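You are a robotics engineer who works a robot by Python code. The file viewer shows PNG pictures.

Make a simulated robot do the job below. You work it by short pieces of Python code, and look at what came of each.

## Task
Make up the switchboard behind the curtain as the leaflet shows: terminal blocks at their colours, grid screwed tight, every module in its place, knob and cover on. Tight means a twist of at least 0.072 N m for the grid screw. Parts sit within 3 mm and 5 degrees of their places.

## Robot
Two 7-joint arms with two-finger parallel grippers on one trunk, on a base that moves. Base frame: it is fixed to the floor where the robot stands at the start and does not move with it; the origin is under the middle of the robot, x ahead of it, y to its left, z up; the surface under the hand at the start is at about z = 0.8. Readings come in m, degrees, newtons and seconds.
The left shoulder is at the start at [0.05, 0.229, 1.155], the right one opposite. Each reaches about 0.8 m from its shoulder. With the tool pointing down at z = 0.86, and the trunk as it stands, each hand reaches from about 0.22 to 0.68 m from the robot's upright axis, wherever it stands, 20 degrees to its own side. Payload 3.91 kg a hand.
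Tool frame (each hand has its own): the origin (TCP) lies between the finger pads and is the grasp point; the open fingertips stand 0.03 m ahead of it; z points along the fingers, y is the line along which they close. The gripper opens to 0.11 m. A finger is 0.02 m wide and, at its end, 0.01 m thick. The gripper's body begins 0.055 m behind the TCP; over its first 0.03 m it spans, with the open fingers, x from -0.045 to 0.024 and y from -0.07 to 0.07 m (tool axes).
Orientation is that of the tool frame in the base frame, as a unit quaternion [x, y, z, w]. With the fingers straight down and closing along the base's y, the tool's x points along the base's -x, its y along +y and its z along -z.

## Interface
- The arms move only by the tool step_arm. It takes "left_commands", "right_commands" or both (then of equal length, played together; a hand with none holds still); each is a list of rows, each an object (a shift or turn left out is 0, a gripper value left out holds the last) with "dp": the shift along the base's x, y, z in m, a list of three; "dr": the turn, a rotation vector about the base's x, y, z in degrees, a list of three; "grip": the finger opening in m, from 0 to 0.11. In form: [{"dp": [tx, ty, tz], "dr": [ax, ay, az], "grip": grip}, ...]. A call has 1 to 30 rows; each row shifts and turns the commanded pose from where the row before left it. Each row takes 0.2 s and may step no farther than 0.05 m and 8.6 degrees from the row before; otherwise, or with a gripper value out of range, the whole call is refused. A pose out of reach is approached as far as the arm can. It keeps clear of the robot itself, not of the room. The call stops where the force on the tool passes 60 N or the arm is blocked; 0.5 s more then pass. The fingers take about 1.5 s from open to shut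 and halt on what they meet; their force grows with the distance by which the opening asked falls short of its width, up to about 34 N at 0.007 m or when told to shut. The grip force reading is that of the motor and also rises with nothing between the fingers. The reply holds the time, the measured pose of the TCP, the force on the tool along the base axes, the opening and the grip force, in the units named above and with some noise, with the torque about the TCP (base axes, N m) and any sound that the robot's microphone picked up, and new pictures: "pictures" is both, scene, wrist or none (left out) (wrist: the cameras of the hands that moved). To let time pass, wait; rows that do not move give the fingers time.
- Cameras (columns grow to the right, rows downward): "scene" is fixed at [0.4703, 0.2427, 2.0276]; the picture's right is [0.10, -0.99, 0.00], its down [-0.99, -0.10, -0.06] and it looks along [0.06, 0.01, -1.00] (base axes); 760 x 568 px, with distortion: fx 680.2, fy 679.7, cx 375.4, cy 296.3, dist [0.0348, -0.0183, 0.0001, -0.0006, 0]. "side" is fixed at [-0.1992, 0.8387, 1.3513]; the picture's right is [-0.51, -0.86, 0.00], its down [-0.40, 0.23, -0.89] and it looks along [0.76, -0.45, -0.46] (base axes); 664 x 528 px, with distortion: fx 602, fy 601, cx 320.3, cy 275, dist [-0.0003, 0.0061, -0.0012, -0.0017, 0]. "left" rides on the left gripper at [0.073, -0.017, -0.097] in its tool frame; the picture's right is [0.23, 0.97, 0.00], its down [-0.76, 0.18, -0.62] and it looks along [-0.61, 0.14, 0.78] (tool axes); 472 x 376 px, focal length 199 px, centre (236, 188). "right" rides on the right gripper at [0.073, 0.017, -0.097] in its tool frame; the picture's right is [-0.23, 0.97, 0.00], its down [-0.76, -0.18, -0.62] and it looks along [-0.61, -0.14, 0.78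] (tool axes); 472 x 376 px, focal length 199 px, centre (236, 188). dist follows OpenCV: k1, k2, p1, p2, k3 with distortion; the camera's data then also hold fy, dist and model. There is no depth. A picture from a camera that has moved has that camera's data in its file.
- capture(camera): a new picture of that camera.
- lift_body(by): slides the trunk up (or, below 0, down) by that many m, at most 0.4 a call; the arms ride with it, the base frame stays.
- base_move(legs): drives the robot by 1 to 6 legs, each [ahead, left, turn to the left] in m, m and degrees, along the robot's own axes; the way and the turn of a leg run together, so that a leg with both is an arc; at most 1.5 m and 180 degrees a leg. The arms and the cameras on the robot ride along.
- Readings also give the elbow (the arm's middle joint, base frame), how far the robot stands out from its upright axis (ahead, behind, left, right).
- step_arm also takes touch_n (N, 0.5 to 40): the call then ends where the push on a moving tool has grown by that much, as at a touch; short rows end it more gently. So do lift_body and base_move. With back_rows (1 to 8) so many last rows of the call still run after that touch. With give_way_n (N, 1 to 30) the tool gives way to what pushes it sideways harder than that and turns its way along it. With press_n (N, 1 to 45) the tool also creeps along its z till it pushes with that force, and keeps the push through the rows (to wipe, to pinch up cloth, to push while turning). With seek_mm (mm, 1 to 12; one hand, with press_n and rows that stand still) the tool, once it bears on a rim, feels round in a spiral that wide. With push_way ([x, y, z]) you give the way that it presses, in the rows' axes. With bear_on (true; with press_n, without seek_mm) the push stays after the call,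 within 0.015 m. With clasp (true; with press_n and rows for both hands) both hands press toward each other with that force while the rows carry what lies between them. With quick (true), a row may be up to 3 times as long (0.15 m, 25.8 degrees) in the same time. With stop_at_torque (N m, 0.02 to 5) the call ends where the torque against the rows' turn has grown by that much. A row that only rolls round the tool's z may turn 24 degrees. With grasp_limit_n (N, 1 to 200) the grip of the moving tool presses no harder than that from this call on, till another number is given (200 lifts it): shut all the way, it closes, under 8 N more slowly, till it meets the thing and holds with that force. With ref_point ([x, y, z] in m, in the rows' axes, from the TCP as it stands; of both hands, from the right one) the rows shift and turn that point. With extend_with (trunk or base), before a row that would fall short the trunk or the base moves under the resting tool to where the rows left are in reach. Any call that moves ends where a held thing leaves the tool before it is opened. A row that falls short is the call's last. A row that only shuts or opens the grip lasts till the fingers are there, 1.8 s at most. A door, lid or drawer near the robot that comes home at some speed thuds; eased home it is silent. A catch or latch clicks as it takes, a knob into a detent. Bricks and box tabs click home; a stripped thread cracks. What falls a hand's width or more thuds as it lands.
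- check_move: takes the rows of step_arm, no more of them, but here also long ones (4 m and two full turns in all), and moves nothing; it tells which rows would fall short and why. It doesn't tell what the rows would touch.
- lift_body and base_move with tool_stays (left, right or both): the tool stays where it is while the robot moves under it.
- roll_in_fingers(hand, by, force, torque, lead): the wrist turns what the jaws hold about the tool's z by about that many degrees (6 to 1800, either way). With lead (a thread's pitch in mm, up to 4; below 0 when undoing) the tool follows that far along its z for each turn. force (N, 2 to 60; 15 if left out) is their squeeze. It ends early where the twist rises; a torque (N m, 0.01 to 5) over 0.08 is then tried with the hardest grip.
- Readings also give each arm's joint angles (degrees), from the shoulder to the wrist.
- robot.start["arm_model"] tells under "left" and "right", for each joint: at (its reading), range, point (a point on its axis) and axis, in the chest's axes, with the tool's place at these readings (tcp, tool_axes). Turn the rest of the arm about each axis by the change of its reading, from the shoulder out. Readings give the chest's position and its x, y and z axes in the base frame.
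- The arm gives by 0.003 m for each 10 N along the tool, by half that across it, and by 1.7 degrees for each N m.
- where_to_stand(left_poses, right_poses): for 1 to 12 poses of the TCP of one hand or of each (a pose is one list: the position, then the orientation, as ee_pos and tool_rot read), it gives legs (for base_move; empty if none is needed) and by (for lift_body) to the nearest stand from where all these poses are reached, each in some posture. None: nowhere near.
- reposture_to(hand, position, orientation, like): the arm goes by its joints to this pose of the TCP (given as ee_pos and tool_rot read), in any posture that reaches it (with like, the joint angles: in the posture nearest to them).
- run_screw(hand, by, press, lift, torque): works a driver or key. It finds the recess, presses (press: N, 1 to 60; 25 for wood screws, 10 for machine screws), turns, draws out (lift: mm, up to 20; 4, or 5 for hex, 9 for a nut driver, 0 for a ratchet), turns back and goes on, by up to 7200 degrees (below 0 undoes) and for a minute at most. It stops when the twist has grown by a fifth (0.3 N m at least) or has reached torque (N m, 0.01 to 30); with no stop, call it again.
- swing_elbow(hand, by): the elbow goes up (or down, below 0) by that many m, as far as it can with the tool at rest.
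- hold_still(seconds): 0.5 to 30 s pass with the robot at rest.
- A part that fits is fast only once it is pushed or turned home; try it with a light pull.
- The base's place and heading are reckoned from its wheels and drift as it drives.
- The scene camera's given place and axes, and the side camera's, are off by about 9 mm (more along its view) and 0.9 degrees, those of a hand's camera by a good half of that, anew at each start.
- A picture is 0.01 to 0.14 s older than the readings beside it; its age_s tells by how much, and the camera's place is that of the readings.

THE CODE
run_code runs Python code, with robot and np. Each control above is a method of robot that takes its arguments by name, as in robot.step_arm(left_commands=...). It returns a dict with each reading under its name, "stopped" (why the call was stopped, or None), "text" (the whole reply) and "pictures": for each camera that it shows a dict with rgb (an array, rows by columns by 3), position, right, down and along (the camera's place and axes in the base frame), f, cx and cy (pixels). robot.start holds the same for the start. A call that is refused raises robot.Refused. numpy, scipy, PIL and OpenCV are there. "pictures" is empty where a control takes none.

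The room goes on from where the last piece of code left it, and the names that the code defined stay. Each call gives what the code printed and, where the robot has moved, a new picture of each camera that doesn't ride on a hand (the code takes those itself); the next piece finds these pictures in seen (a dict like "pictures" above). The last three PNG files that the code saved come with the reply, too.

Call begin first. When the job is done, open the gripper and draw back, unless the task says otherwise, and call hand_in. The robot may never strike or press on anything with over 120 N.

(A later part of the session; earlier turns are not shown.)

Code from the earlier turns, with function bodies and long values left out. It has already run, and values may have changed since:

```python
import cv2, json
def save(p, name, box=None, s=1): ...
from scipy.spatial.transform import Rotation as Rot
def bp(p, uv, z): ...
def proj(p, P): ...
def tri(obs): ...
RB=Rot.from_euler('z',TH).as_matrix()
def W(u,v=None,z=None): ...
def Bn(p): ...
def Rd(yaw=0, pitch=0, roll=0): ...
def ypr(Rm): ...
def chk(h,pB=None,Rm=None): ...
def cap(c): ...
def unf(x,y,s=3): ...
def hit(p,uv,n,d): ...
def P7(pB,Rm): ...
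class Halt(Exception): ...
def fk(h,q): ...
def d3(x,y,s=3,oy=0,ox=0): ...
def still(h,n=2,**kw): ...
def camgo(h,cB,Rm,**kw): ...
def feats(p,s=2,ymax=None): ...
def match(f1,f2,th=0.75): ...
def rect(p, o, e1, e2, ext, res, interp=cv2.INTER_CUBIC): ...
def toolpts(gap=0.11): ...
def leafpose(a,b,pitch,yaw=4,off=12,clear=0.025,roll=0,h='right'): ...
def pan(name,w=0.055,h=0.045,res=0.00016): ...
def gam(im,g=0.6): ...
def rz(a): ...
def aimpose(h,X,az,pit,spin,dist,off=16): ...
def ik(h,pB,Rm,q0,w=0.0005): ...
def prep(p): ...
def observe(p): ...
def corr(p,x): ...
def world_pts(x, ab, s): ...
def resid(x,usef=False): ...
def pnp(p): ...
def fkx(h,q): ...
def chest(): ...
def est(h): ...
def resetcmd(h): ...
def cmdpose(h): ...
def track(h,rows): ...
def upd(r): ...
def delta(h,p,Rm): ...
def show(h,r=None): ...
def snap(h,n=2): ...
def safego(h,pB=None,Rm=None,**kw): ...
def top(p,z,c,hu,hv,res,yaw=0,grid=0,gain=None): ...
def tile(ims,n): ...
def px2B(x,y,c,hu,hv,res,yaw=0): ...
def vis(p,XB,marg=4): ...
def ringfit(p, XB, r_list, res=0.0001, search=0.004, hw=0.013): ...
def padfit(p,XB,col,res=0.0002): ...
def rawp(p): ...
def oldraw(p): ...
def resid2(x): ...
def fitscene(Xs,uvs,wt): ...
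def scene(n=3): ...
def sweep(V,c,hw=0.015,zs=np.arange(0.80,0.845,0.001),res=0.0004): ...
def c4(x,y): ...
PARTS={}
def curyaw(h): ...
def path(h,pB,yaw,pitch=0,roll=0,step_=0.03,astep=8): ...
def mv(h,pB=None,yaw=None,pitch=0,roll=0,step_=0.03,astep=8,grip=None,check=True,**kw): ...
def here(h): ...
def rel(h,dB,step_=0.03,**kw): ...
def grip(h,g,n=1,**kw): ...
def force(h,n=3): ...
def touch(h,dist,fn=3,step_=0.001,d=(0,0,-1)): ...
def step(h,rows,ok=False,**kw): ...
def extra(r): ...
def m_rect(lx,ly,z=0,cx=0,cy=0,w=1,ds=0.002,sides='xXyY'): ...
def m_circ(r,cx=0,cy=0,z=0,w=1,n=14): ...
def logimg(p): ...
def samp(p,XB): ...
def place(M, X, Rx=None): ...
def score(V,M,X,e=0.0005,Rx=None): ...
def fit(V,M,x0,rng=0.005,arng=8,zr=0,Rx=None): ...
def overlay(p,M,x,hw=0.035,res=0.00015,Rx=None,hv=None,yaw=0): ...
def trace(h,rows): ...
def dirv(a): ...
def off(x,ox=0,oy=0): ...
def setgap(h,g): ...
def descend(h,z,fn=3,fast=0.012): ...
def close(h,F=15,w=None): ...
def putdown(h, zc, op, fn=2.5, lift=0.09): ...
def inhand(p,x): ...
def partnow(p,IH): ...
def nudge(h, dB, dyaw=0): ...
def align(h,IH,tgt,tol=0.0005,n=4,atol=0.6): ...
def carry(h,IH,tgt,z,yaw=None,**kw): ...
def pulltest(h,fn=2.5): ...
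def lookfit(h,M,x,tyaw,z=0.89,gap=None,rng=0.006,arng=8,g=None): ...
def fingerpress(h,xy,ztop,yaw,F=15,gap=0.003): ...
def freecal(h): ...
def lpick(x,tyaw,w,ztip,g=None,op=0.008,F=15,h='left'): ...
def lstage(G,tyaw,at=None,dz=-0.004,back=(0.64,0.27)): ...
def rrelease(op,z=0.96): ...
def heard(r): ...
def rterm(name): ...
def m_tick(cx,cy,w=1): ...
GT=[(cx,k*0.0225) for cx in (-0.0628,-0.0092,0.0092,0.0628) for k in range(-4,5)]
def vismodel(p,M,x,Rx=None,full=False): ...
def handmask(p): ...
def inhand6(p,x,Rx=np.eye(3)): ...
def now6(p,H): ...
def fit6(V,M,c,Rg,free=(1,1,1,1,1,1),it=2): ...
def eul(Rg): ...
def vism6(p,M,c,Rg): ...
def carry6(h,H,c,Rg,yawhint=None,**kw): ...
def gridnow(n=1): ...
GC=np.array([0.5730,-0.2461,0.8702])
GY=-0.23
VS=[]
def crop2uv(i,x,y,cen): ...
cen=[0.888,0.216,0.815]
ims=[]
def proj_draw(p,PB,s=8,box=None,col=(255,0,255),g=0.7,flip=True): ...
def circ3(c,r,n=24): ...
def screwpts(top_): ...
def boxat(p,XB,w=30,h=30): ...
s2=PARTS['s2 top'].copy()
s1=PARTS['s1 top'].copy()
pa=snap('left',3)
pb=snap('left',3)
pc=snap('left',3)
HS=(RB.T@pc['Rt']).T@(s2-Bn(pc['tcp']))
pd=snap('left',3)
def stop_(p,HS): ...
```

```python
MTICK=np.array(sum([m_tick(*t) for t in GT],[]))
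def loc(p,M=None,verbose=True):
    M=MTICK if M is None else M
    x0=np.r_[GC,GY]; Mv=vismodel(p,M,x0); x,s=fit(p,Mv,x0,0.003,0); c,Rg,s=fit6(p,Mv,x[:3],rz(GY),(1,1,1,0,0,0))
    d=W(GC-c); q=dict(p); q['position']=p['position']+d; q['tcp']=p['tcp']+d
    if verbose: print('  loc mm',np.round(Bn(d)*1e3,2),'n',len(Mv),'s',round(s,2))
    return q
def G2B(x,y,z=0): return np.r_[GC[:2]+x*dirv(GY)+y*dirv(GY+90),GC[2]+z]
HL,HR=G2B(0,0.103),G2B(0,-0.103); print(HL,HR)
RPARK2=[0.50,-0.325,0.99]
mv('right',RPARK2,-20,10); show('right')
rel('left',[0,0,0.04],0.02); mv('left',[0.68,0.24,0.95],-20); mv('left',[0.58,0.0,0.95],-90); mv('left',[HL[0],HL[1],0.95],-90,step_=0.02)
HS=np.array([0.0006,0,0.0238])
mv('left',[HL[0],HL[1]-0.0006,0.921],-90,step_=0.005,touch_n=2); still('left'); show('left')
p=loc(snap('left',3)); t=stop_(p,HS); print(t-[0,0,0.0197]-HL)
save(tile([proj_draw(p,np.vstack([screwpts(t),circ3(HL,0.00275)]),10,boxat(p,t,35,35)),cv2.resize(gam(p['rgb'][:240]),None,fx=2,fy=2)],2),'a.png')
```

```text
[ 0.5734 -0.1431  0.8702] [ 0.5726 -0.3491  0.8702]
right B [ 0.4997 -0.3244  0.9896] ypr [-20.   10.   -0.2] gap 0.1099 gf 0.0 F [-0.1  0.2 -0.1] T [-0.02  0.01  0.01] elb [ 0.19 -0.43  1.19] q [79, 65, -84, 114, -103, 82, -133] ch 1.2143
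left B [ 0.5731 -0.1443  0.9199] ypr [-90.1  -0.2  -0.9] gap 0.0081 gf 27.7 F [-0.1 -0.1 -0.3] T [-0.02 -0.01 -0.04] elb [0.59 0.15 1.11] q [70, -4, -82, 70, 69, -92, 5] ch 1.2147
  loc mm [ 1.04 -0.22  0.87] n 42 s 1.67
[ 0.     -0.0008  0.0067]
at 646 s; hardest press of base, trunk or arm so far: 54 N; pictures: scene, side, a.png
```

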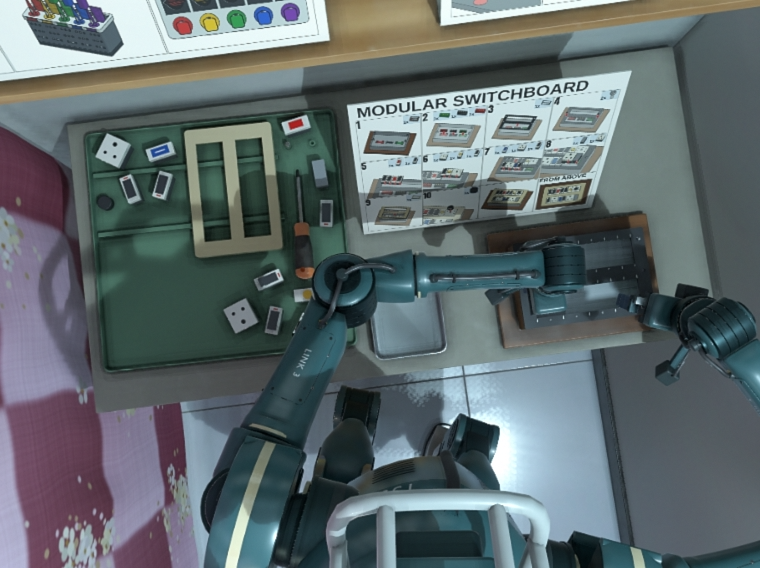

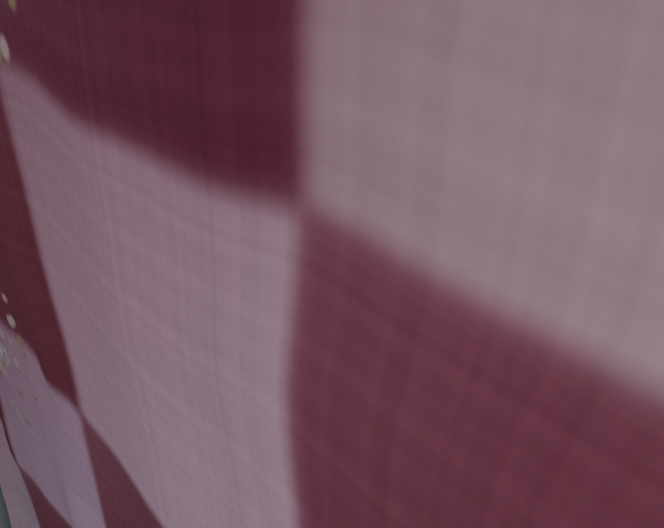

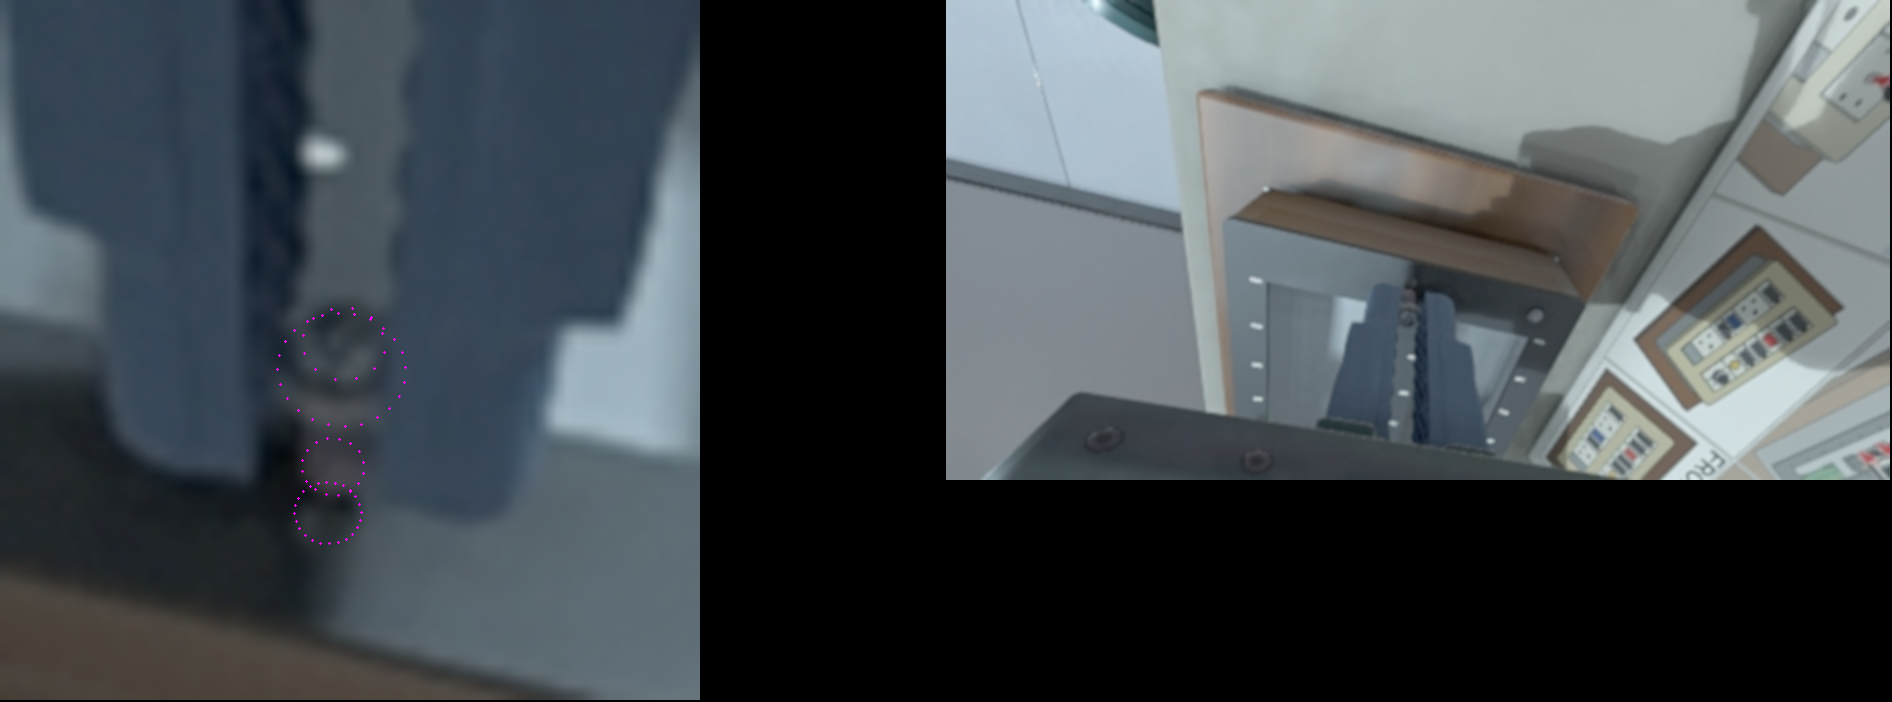

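```python
def level(h,pitch=0,roll=0,ref=None):
    p,Rm=est(h); a=ypr(Rm); rv=Rot.from_matrix(Rd(a[0],pitch,roll)@Rm.T).as_rotvec(degrees=True)
    step(h,[{'dr':rv.tolist()},{'dp':[0,0,0]},{'dp':[0,0,0]}]); resetcmd(h)
def servo(h,fn,tgt,tol=0.0004,n=5,M=None):
    for i in range(n+1):
        p=loc(snap(h,2),M,False); t=fn(p); e=np.array(tgt[:2])-t[:2]
        print(' servo err mm',np.round(e*1e3,2),'height',round((t[2]-tgt[2])*1e3,1),'ypr',np.round(ypr(p['Rt']),2))
        if np.linalg.norm(e)<tol or i==n: return p,t
        nudge(h,e*0.9)
level('left')
tipf=lambda p: Bn(p['tcp']+p['Rt']@(HS+[0,0,0.0197]))
p,t=servo('left',tipf,HL,0.0006,3)
rel('left',[0,0,-(t[2]-HL[2]-0.0025)],0.0015,touch_n=2); still('left')
p,t=servo('left',tipf,HL,0.00035,5)
st=touch('left',0.012,2,0.0005); F=force('left'); p=loc(snap('left',3)); t=tipf(p); print(t-HL,F); show('left')
t=stop_(p,HS)
save(tile([proj_draw(p,np.vstack([screwpts(t),circ3(HL,0.00275)]),10,boxat(p,t,35,35),g=0.5),proj_draw(p,None,10,boxat(p,t,35,35),g=0.5)],2),'a.png')
```

```text
servo err mm [-0.6   0.17] height 6.6 ypr [-89.98  -0.     0.15]
 servo err mm [0.02 0.71] height 6.4 ypr [-90.01   0.03   0.18]
 servo err mm [-0.16  0.1 ] height 6.5 ypr [-90.1    0.05   0.18]
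 servo err mm [ 0.45 -0.19] height 2.4 ypr [-90.    -0.01   0.19]
 servo err mm [-1.1  -0.46] height 2.5 ypr [-90.    -0.09   0.18]
 servo err mm [0.59 0.59] height 3.0 ypr [-90.09   0.02   0.18]
 servo err mm [ 0.66 -0.02] height 2.4 ypr [-90.06  -0.05   0.2 ]
 servo err mm [-0.28 -0.87] height 1.7 ypr [-90.03  -0.04   0.18]
 servo err mm [-0.35  0.39] height 2.6 ypr [-90.06  -0.06   0.2 ]
  loc mm [ 0.2  -0.15  0.91] n 37 s 1.82
[-0.0001 -0.0001 -0.0098] [-0.1384 -0.2861 -0.09  ]
left B [ 0.5731 -0.1436  0.9029] ypr [-90.1  -0.1   0.1] gap 0.0081 gf 27.6 F [-0.  -0.5 -0.2] T [-0.02  0.    0.01] elb [0.58 0.15 1.1 ] q [69, -4, -84, 70, 68, -90, 6] ch 1.2117
at 666 s; hardest press of base, trunk or arm so far: 54 N; pictures: scene, side, a.png
```

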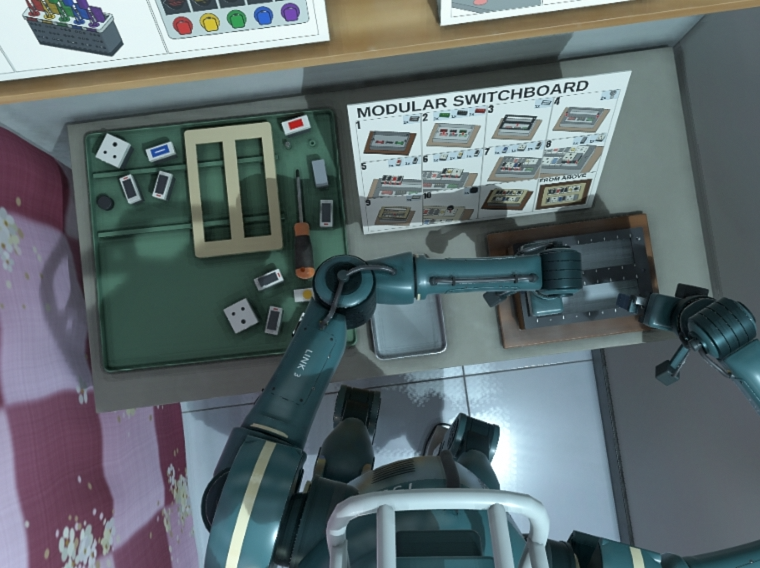

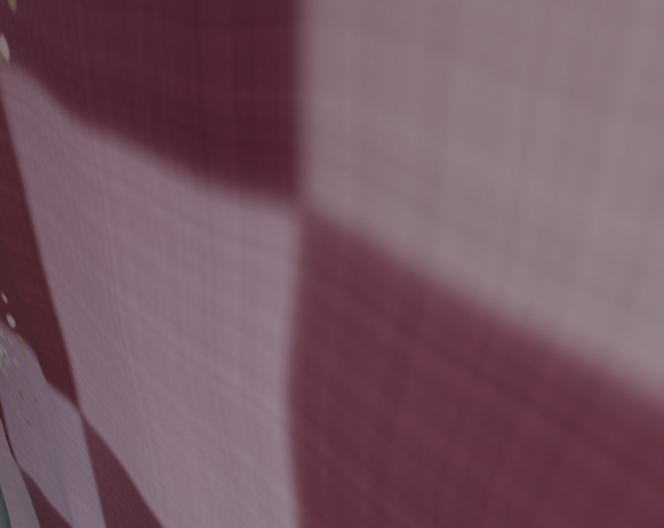

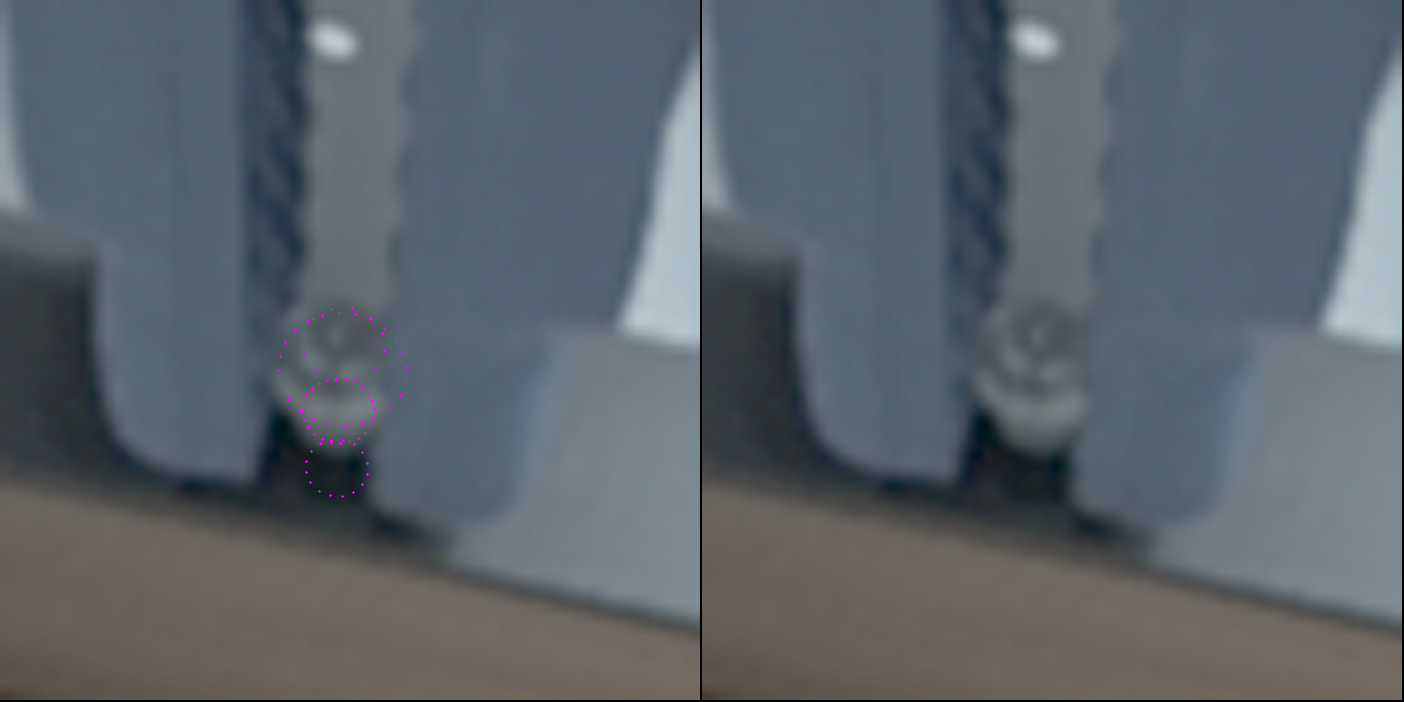

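```python
st=touch('left',0.0032,1.5,0.0004); F=force('left'); p=loc(snap('left',3)); t=tipf(p); print(t-HL,F,st); show('left')
t=stop_(p,HS)
save(tile([proj_draw(p,np.vstack([screwpts(t),circ3(HL,0.00275)]),10,boxat(p,t,35,35),g=0.5),proj_draw(p,None,10,boxat(p,t,35,35),g=0.5)],2),'a.png')
```

```text
>> stopped in row 6 (left hand): touch
  loc mm [-0.23  0.1   0.68] n 38 s 1.85
[ 0.     -0.0007 -0.0114] [-0.0464  0.0211 -0.23  ] stopped in row 6 (left hand): the force on the tool changed by as much as was asked; the commanded pose now lies on the row's line, as far along as the tool got
left B [ 0.5734 -0.1439  0.9018] ypr [-89.8  -0.    0. ] gap 0.0081 gf 27.7 F [ 0.5  0.4 -0.3] T [ 0.03  0.02 -0.02] elb [0.58 0.15 1.1 ] q [69, -4, -84, 70, 68, -89, 6] ch 1.2117
at 669 s; hardest press of base, trunk or arm so far: 54 N; pictures: scene, side, a.png
```

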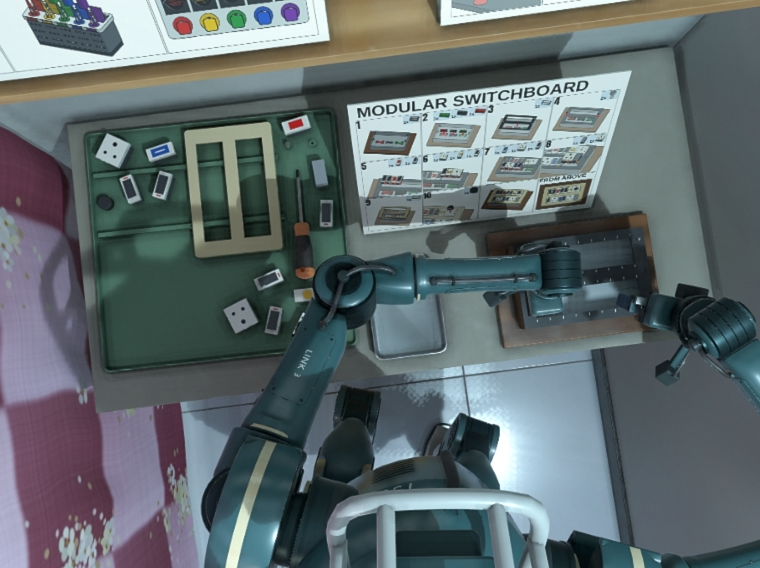

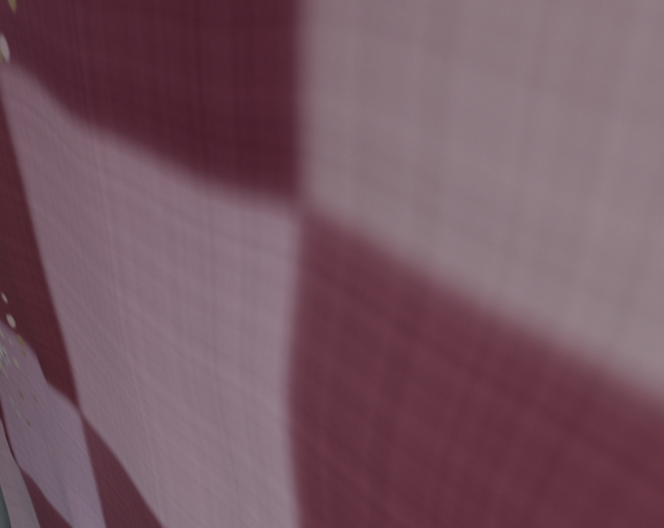

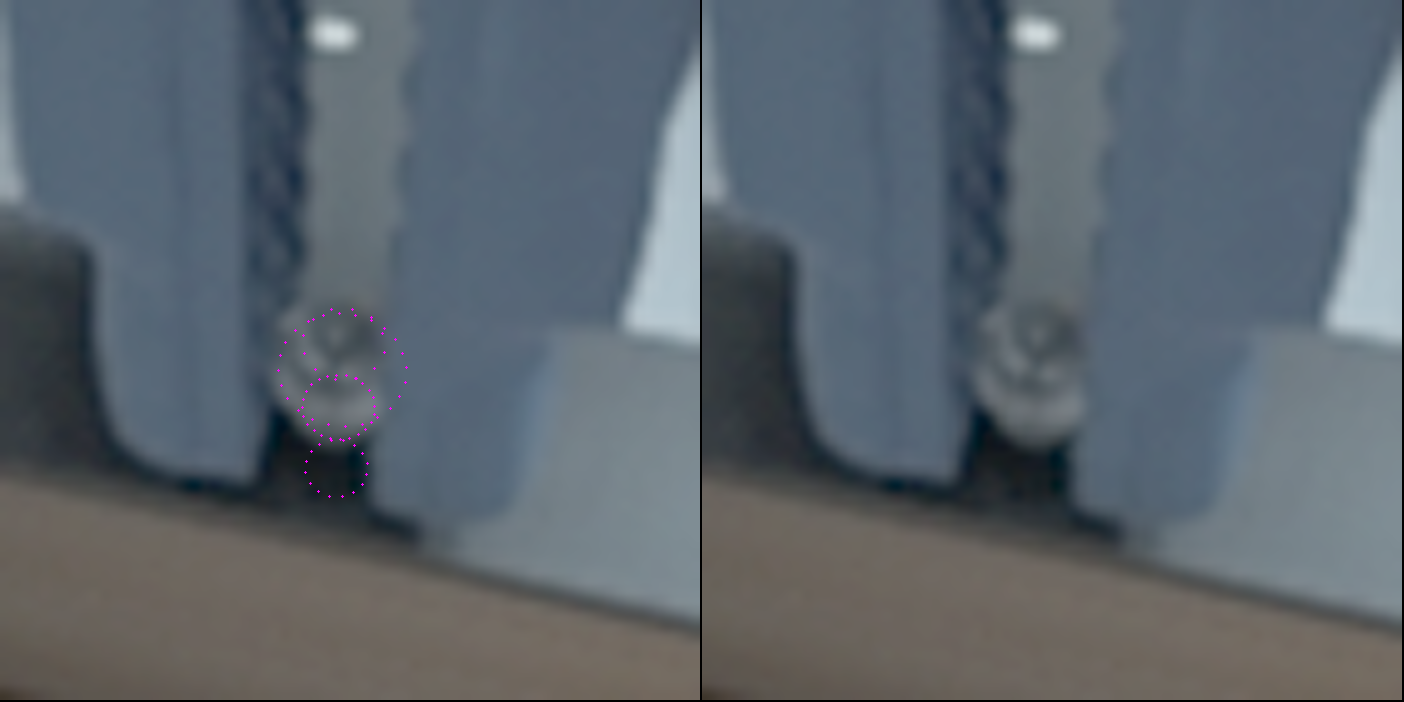

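```python
grip('left',0.02,1); rel('left',[0,0,0.02],0.004); rel('left',[0,0,0.03],0.015); mv('left',[0.6,0.05,0.96],-60); mv('left',[0.70,0.27,0.95],0)
mv('right',[0.56,-0.2,0.97],-30,0,grip=0.04)
V=[]
for pB,yw,pt in [([0.573,-0.143,0.925],-10,30),([0.573,-0.143,0.925],-90,30),([0.573,-0.143,0.925],-180,10),([0.573,-0.143,0.925],-270,30),([0.573,-0.143,0.925],-270,0)]:
    mv('right',pB,yw,pt); still('right'); V.append(loc(snap('right',3)))
t=HL+[0,0,0.0083]
save(tile([proj_draw(p,np.vstack([screwpts(t)[:36],circ3(HL,0.00275)]),10,boxat(p,t,20,20),g=0.5) for p in V]+[proj_draw(p,None,10,boxat(p,t,20,20),g=0.5) for p in V],5),'a.png')
```

```text
loc mm [ 0.32 -0.52  0.1 ] n 167 s 2.04
  loc mm [-0.26 -0.66 -0.41] n 155 s 1.28
  loc mm [-0.37 -0.25 -0.3 ] n 137 s 2.37
  loc mm [ 0.06 -0.2   0.45] n 60 s 2.75
  loc mm [ 0.28 -0.57  0.8 ] n 84 s 2.73
at 691 s; hardest press of base, trunk or arm so far: 54 N; pictures: scene, side
```

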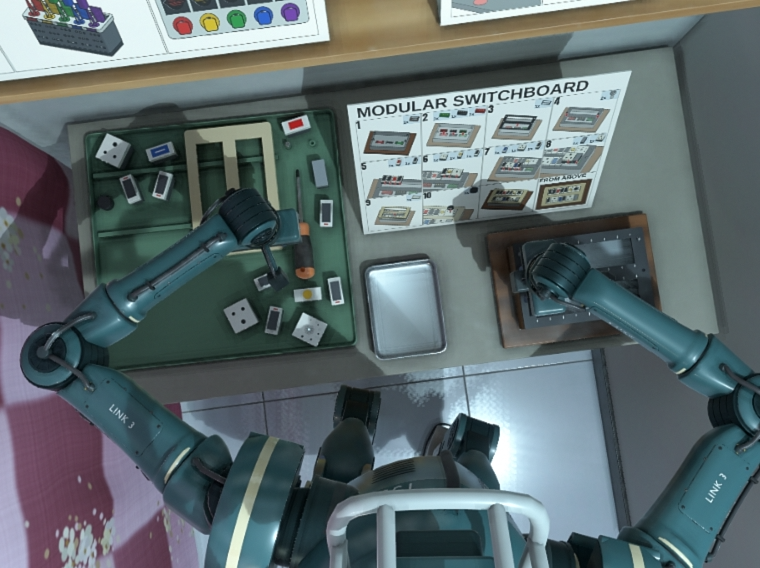

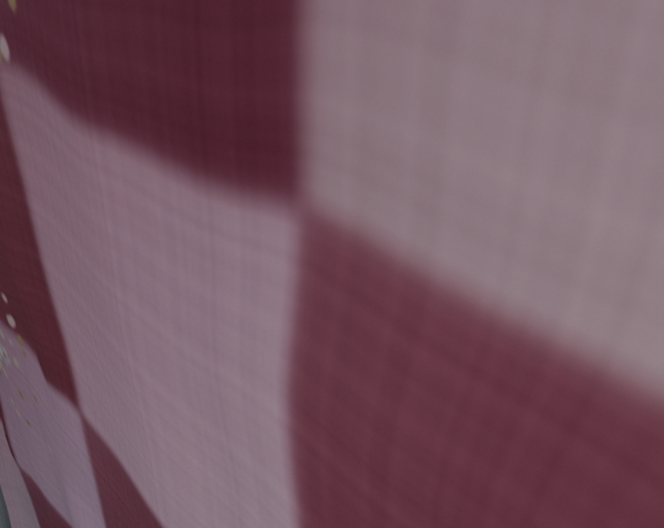

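View /workdir/runs/start0/a.png

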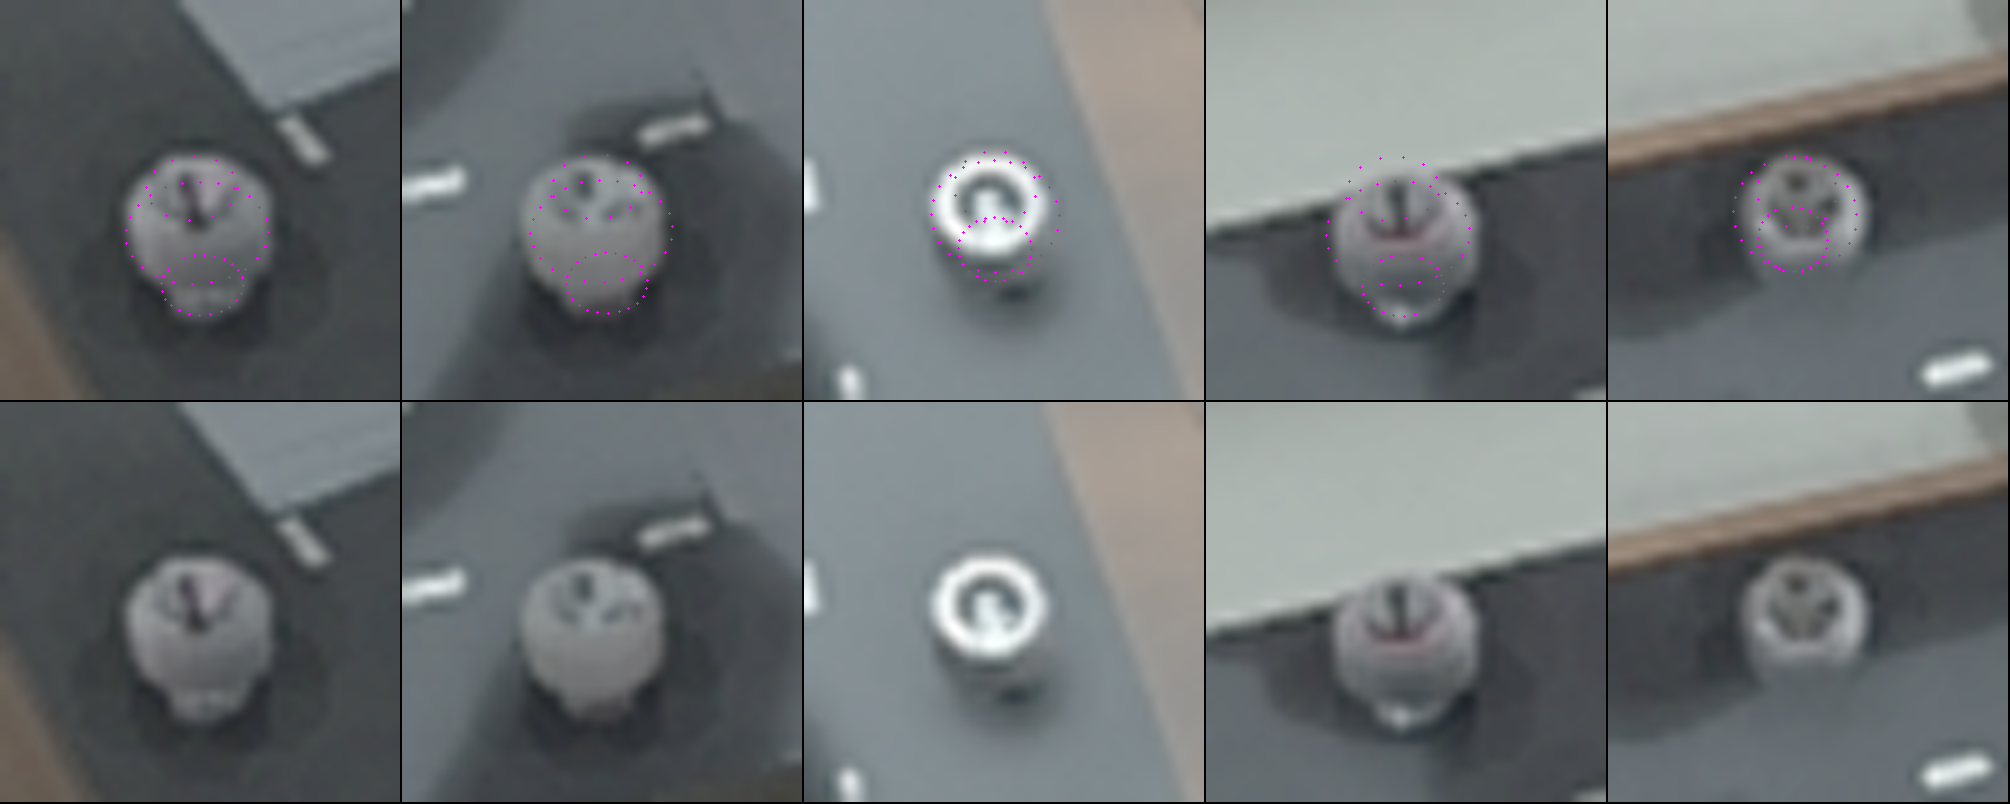

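```python
sh=HL+[0.0004,-0.0003,0.008]
mv('right',[sh[0],sh[1],0.93],-90,grip=0.02); mv('right',[sh[0],sh[1],0.914],-90,step_=0.01); still('right')
HS=np.array([0,0,0.0245]); headf=lambda p: Bn(p['tcp']+p['Rt']@HS)
p,t=servo('right',headf,sh,0.0006,3)
rel('right',[0,0,-(t[2]-sh[2])],0.0015,touch_n=2); close('right',30)
pc=loc(snap('right',3)); HS=(RB.T@pc['Rt']).T@(sh-Bn(pc['tcp'])); print(HS)
st=rel('right',[0,0,0.016],0.001,touch_n=4); print(force('right')); rel('right',[0,0,0.012],0.004); still('right'); pd=loc(snap('right',3)); show('right')
save(tile([proj_draw(p,screwpts(stop_(p,HS)),10,boxat(p,stop_(p,HS),35,35),g=0.5) for p in (pc,pd)],2),'a.png')
```

```text
servo err mm [ 0.46 -1.49] height 9.6 ypr [-90.18  -0.08   0.03]
 servo err mm [0.31 0.76] height 9.9 ypr [-90.17  -0.1   -0.01]
 servo err mm [ 0.21 -0.71] height 10.3 ypr [-90.16  -0.11   0.07]
 servo err mm [0.27 0.81] height 10.8 ypr [-90.25  -0.18   0.05]
closed gap 0.0082 gf 27.1 F [-0.2 -0.2  0. ]
  loc mm [-0.16 -0.48  0.6 ] n 24 s 2.27
[0.0006 0.     0.0238]
[ 0.0161  0.2016 -0.17  ]
  loc mm [ 0.05 -0.71  0.62] n 33 s 1.92
right B [ 0.5734 -0.1435  0.9294] ypr [-90.2  -0.1  -0.1] gap 0.0082 gf 27.8 F [-0.3  0.5  0.4] T [-0.04 -0.01 -0.01] elb [ 0.36 -0.35  1.18] q [83, 30, -98, 99, -98, 80, -42] ch 1.2127
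at 710 s; hardest press of base, trunk or arm so far: 54 N; pictures: scene, side, a.png
```

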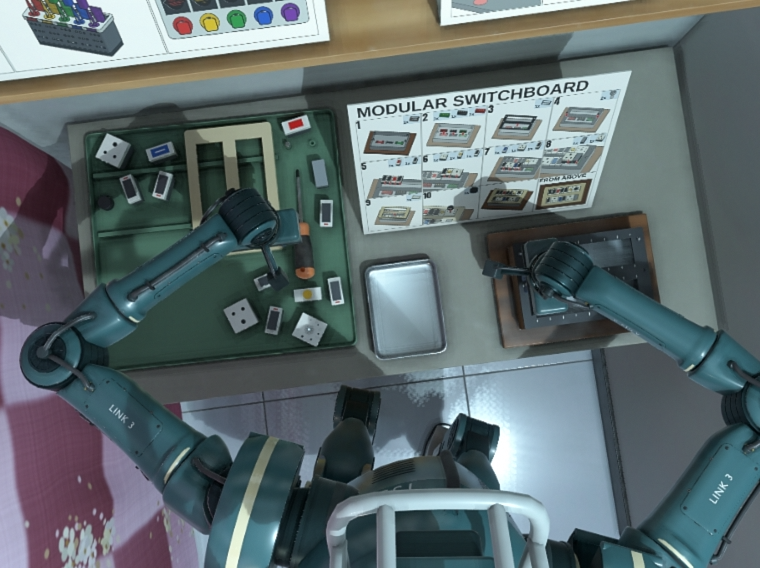

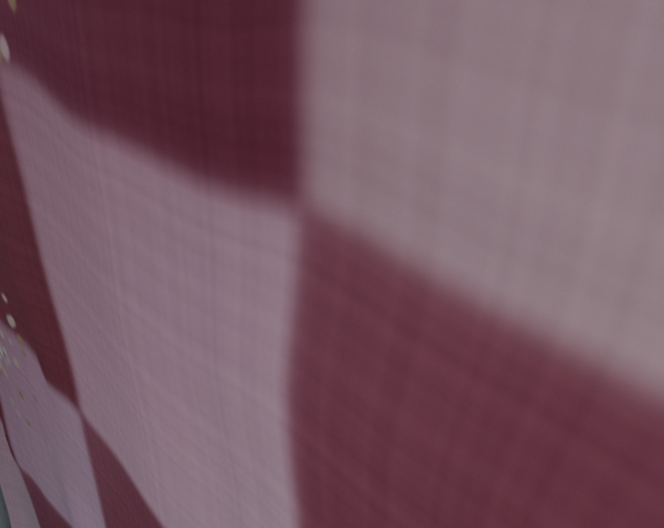

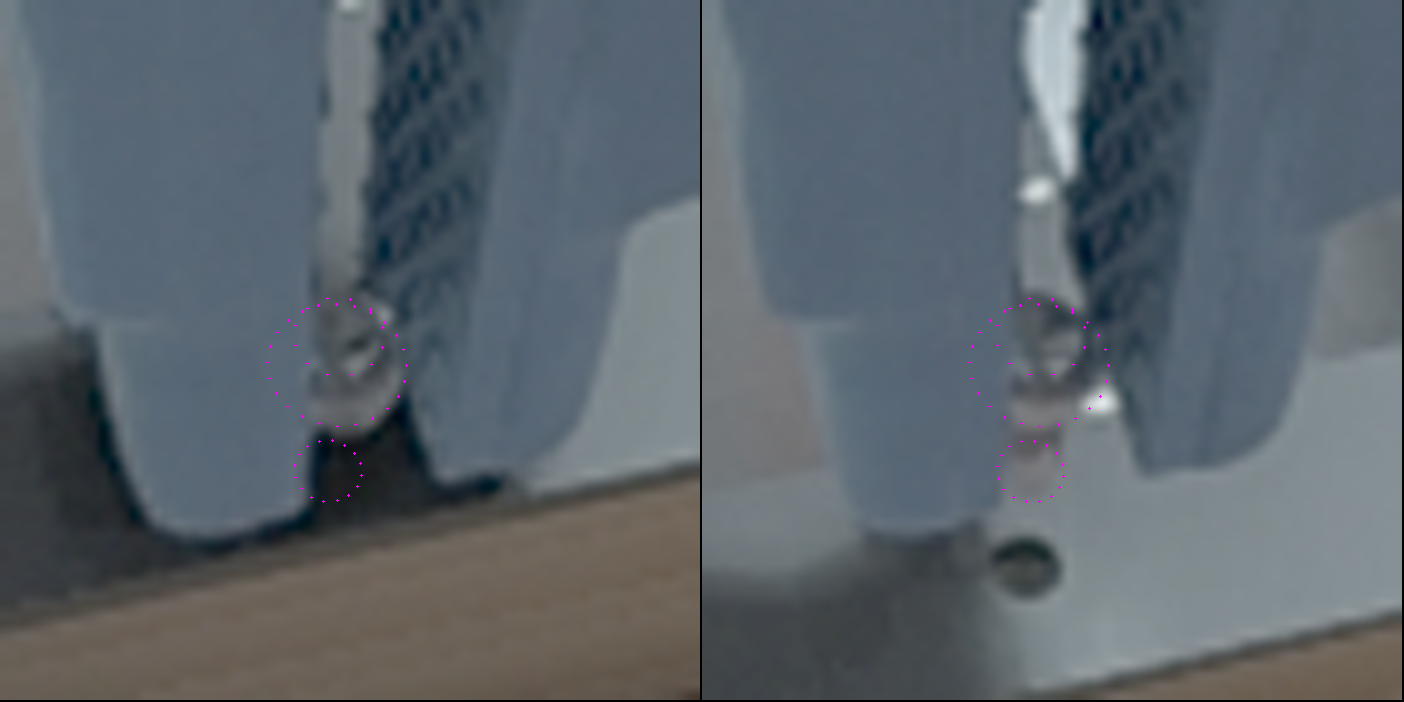

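```python
def servo(h,fn,tgt,tol=0.0004,n=5,M=None):
    for i in range(n+1):
        p=loc(snap(h,2),M,False); t=fn(p); e=np.array(tgt[:2])-t[:2]
        print(' servo err mm',np.round(e*1e3,2),'height',round((t[2]-tgt[2])*1e3,1),'ypr',np.round(ypr(p['Rt']),2))
        if np.linalg.norm(e)<tol or i==n: return p,t
        m=np.linalg.norm(e); nudge(h,e*max(0.45,(m-0.0006)/m))
def screw_in(h,H,HS):
    tipf=lambda p: Bn(p['tcp']+p['Rt']@(HS+[0,0,0.0197]))
    p,t=servo(h,tipf,H,0.0008,2)
    rel(h,[0,0,-(t[2]-H[2]-0.0025)],0.0015,touch_n=2); still(h)
    p,t=servo(h,tipf,H,0.00045,5)
    st=touch(h,t[2]-H[2]+0.0125,2,0.0005); F=force(h); p=loc(snap(h,3)); t=tipf(p); print('tip',t-H,F); show(h)
    t2=stop_(p,HS)
    save(tile([proj_draw(p,np.vstack([screwpts(t2),circ3(H,0.00275)]),10,boxat(p,t2,35,35),g=0.5),proj_draw(p,None,10,boxat(p,t2,35,35),g=0.5)],2),'a.png')
    return t-H
rel('right',[0,0,0.01],0.01); mv('right',[HR[0],HR[1]-0.0006,0.94],-90,step_=0.025); mv('right',[HR[0],HR[1]-0.0006,0.922],-90,step_=0.005); still('right')
d=screw_in('right',HR,HS)
```

```text
servo err mm [ 0.26 -0.83] height 7.2 ypr [-90.11  -0.1   -0.09]
 servo err mm [ 0.36 -0.61] height 7.1 ypr [-90.14  -0.11  -0.07]
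 servo err mm [ 0.42 -0.24] height 2.4 ypr [-90.18  -0.13  -0.03]
 servo err mm [-0.36  0.97] height 2.5 ypr [-90.24  -0.09  -0.05]
 servo err mm [-0.21 -0.25] height 3.0 ypr [-90.15  -0.14  -0.09]
   >> stopped in row 30 (right hand): touch
  loc mm [ 0.21 -0.3  -0.92] n 83 s 2.69
tip [ 0.0001 -0.     -0.0118] [ 0.3649 -0.0644  0.12  ]
right B [ 0.5722 -0.3497  0.9029] ypr [-90.2  -0.    0. ] gap 0.0082 gf 28.5 F [-0.4 -0.3 -0.2] T [-0.04 -0.03  0.01] elb [ 0.29 -0.4   1.18] q [81, 46, -99, 82, -94, 74, -76] ch 1.2152
at 726 s; hardest press of base, trunk or arm so far: 54 N; pictures: scene, side, a.png
```

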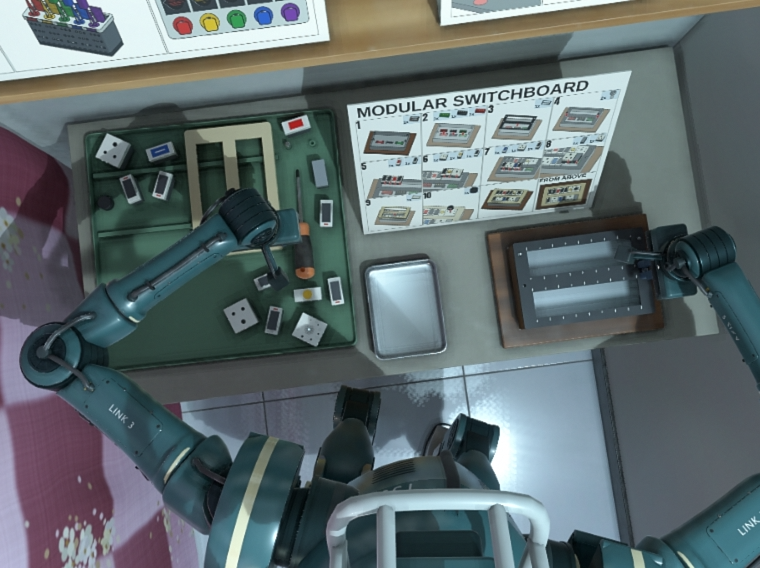

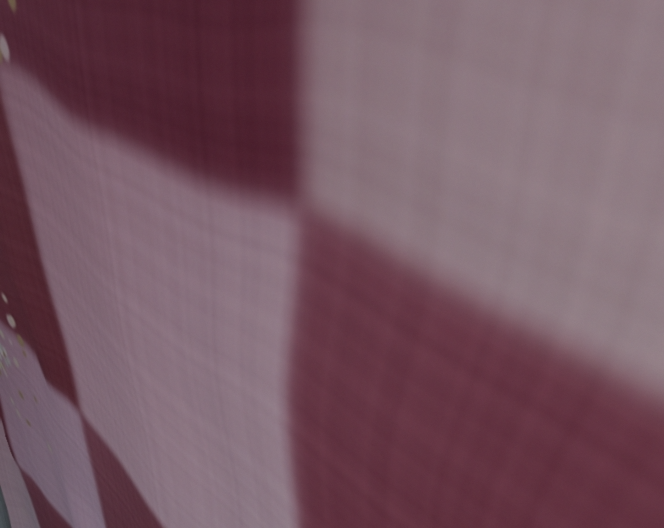

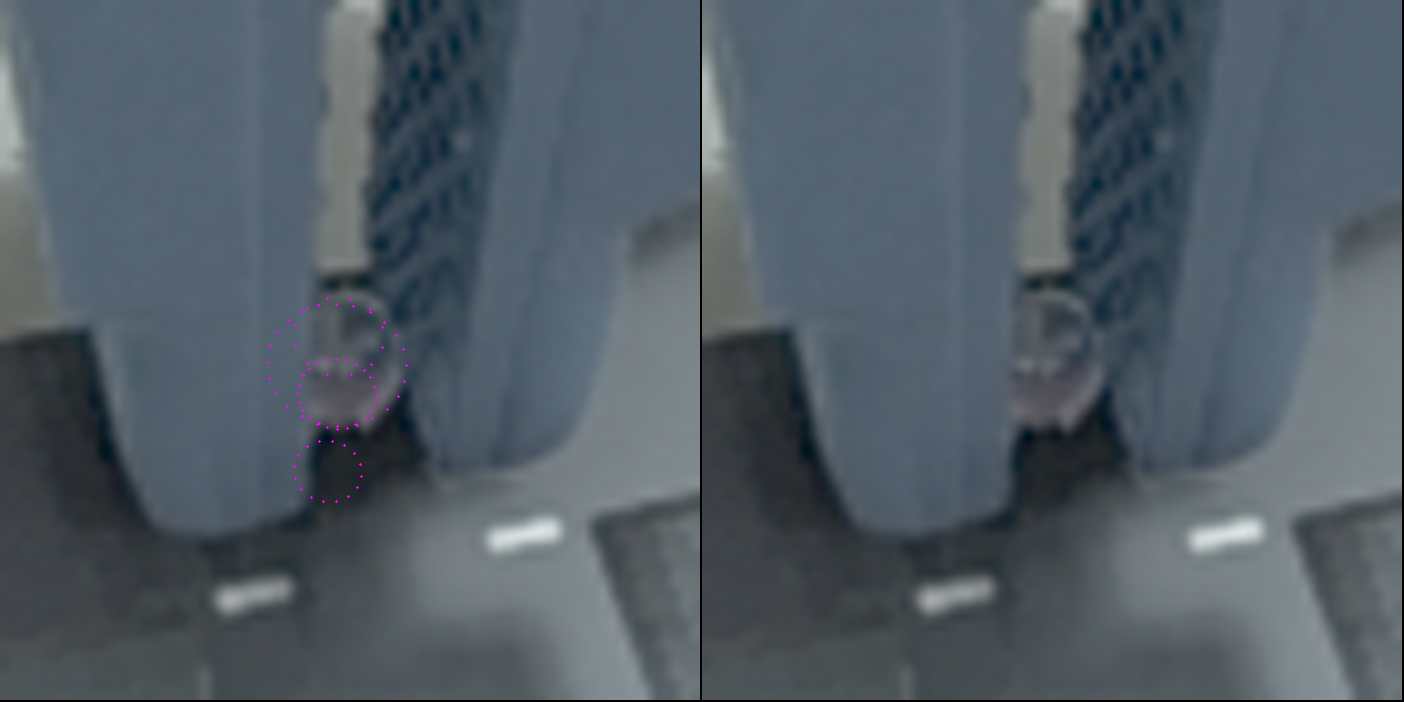

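```python
grip('right',0.02,1); rel('right',[0,0,0.02],0.004); rel('right',[0,0,0.04],0.015); mv('right',[0.55,-0.31,0.98],-60); mv('right',RPARK2,-20,10); show('right')
mv('left',[0.85,0.24,0.93],5,3,grip=0.017); mv('left',[s1[0]-0.0005,s1[1],0.90],8,0,step_=0.015); mv('left',[s1[0]-0.0005,s1[1],0.875],8,0,step_=0.01); setgap('left',0.017); still('left'); show('left')
pa=snap('left',3); e=s1[:2]-[0.0005,0]-Bn(pa['tcp'])[:2]; print(e)
if np.linalg.norm(e)>0.001: nudge('left',e*0.7)
pb=snap('left',3); show('left')
save(tile([proj_draw(p,screwpts(s1),8,boxat(p,s1,55,45)) for p in (pa,pb)],2),'a.png')
```

```text
right B [ 0.5005 -0.3256  0.9882] ypr [-19.9  10.1  -0.1] gap 0.0198 gf 0.0 F [ 0.5 -0.3 -0.1] T [-0.01 -0.01 -0.01] elb [ 0.19 -0.43  1.22] q [89, 65, -97, 114, -101, 76, -133] ch 1.2169
left B [0.8918 0.2384 0.8754] ypr [ 8.2 -0.2  0.2] gap 0.0167 gf 0.0 F [-0.1 -0.1 -0.3] T [-0.01  0.02 -0.03] elb [0.62 0.36 1.12] q [65, 34, -65, 43, 68, -82, 36] ch 1.2169
[ 0.0005 -0.0003]
left B [0.8918 0.2384 0.8754] ypr [ 8.2 -0.2  0.2] gap 0.0167 gf 0.0 F [-0.1 -0.1 -0.3] T [-0.01  0.02 -0.03] elb [0.62 0.36 1.12] q [65, 34, -65, 43, 68, -82, 36] ch 1.2169
at 737 s; hardest press of base, trunk or arm so far: 54 N; pictures: scene, side, a.png
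```

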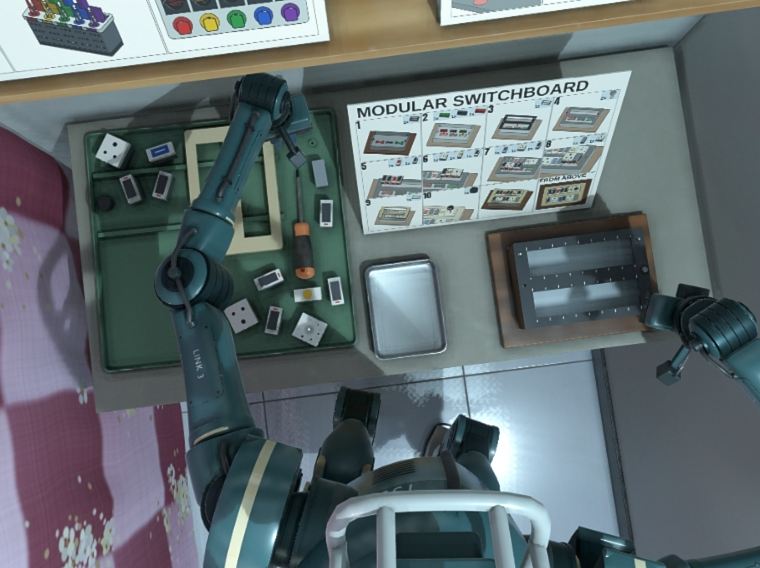

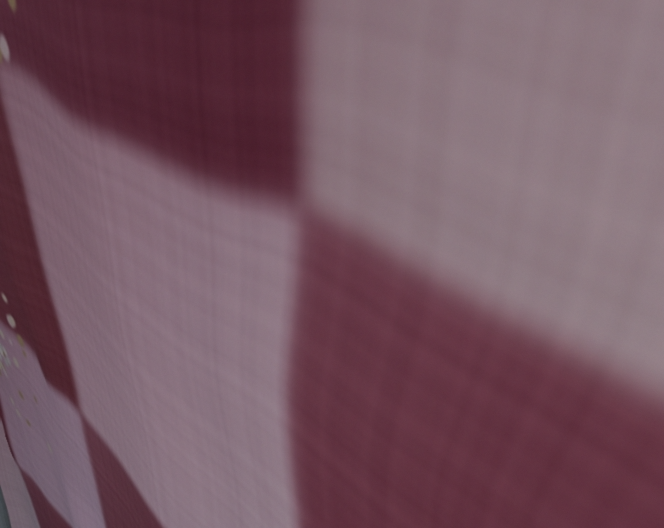

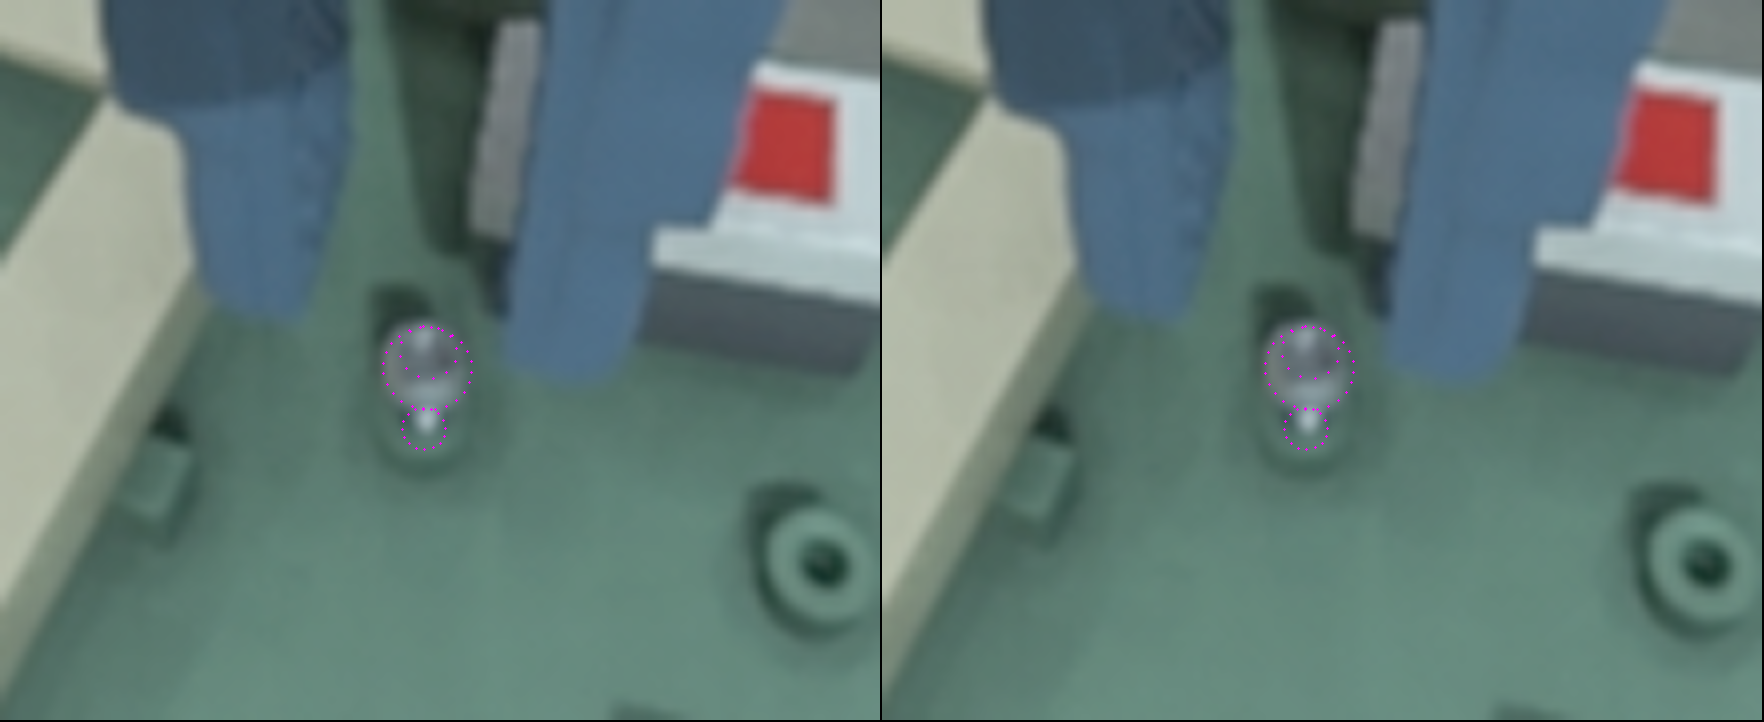

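```python
rel('left',[0,0,0.8478-est('left')[0][2]],0.002,touch_n=2); still('left'); show('left')
close('left',30); pc=snap('left',3); show('left')
HS=(RB.T@pc['Rt']).T@(s1-Bn(pc['tcp'])); print(HS)
rel('left',[0,0,0.014],0.002); print(force('left')); rel('left',[0,0,0.03],0.008); still('left'); pd=snap('left',3); show('left')
save(tile([proj_draw(p,screwpts(stop_(p,HS)),10,boxat(p,stop_(p,HS),35,35)) for p in (pc,pd)],2),'a.png')
```

```text
left B [0.8921 0.2388 0.8475] ypr [ 8.2 -0.2  0.2] gap 0.0167 gf 0.1 F [-1.1 -1.   1.2] T [-0.03 -0.05  0.02] elb [0.62 0.35 1.1 ] q [64, 32, -65, 37, 68, -79, 34] ch 1.2169
closed gap 0.0079 gf 27.5 F [0.3 0.1 0.1]
left B [0.892  0.2386 0.8476] ypr [ 8.2 -0.2  0.1] gap 0.0079 gf 27.5 F [ 0.6  0.2 -1. ] T [ 0.    0.   -0.01] elb [0.62 0.35 1.1 ] q [64, 32, -65, 37, 68, -79, 34] ch 1.2169
[-0.0009 -0.0005  0.0243]
[-0.1993  0.0259 -0.06  ]
left B [0.8924 0.239  0.891 ] ypr [ 7.8 -0.2  0.2] gap 0.0079 gf 27.1 F [-0.3  0.3  0.4] T [ 0.02  0.03 -0.02] elb [0.62 0.36 1.12] q [66, 35, -64, 45, 68, -85, 36] ch 1.2169
at 747 s; hardest press of base, trunk or arm so far: 54 N; pictures: scene, side, a.png
```

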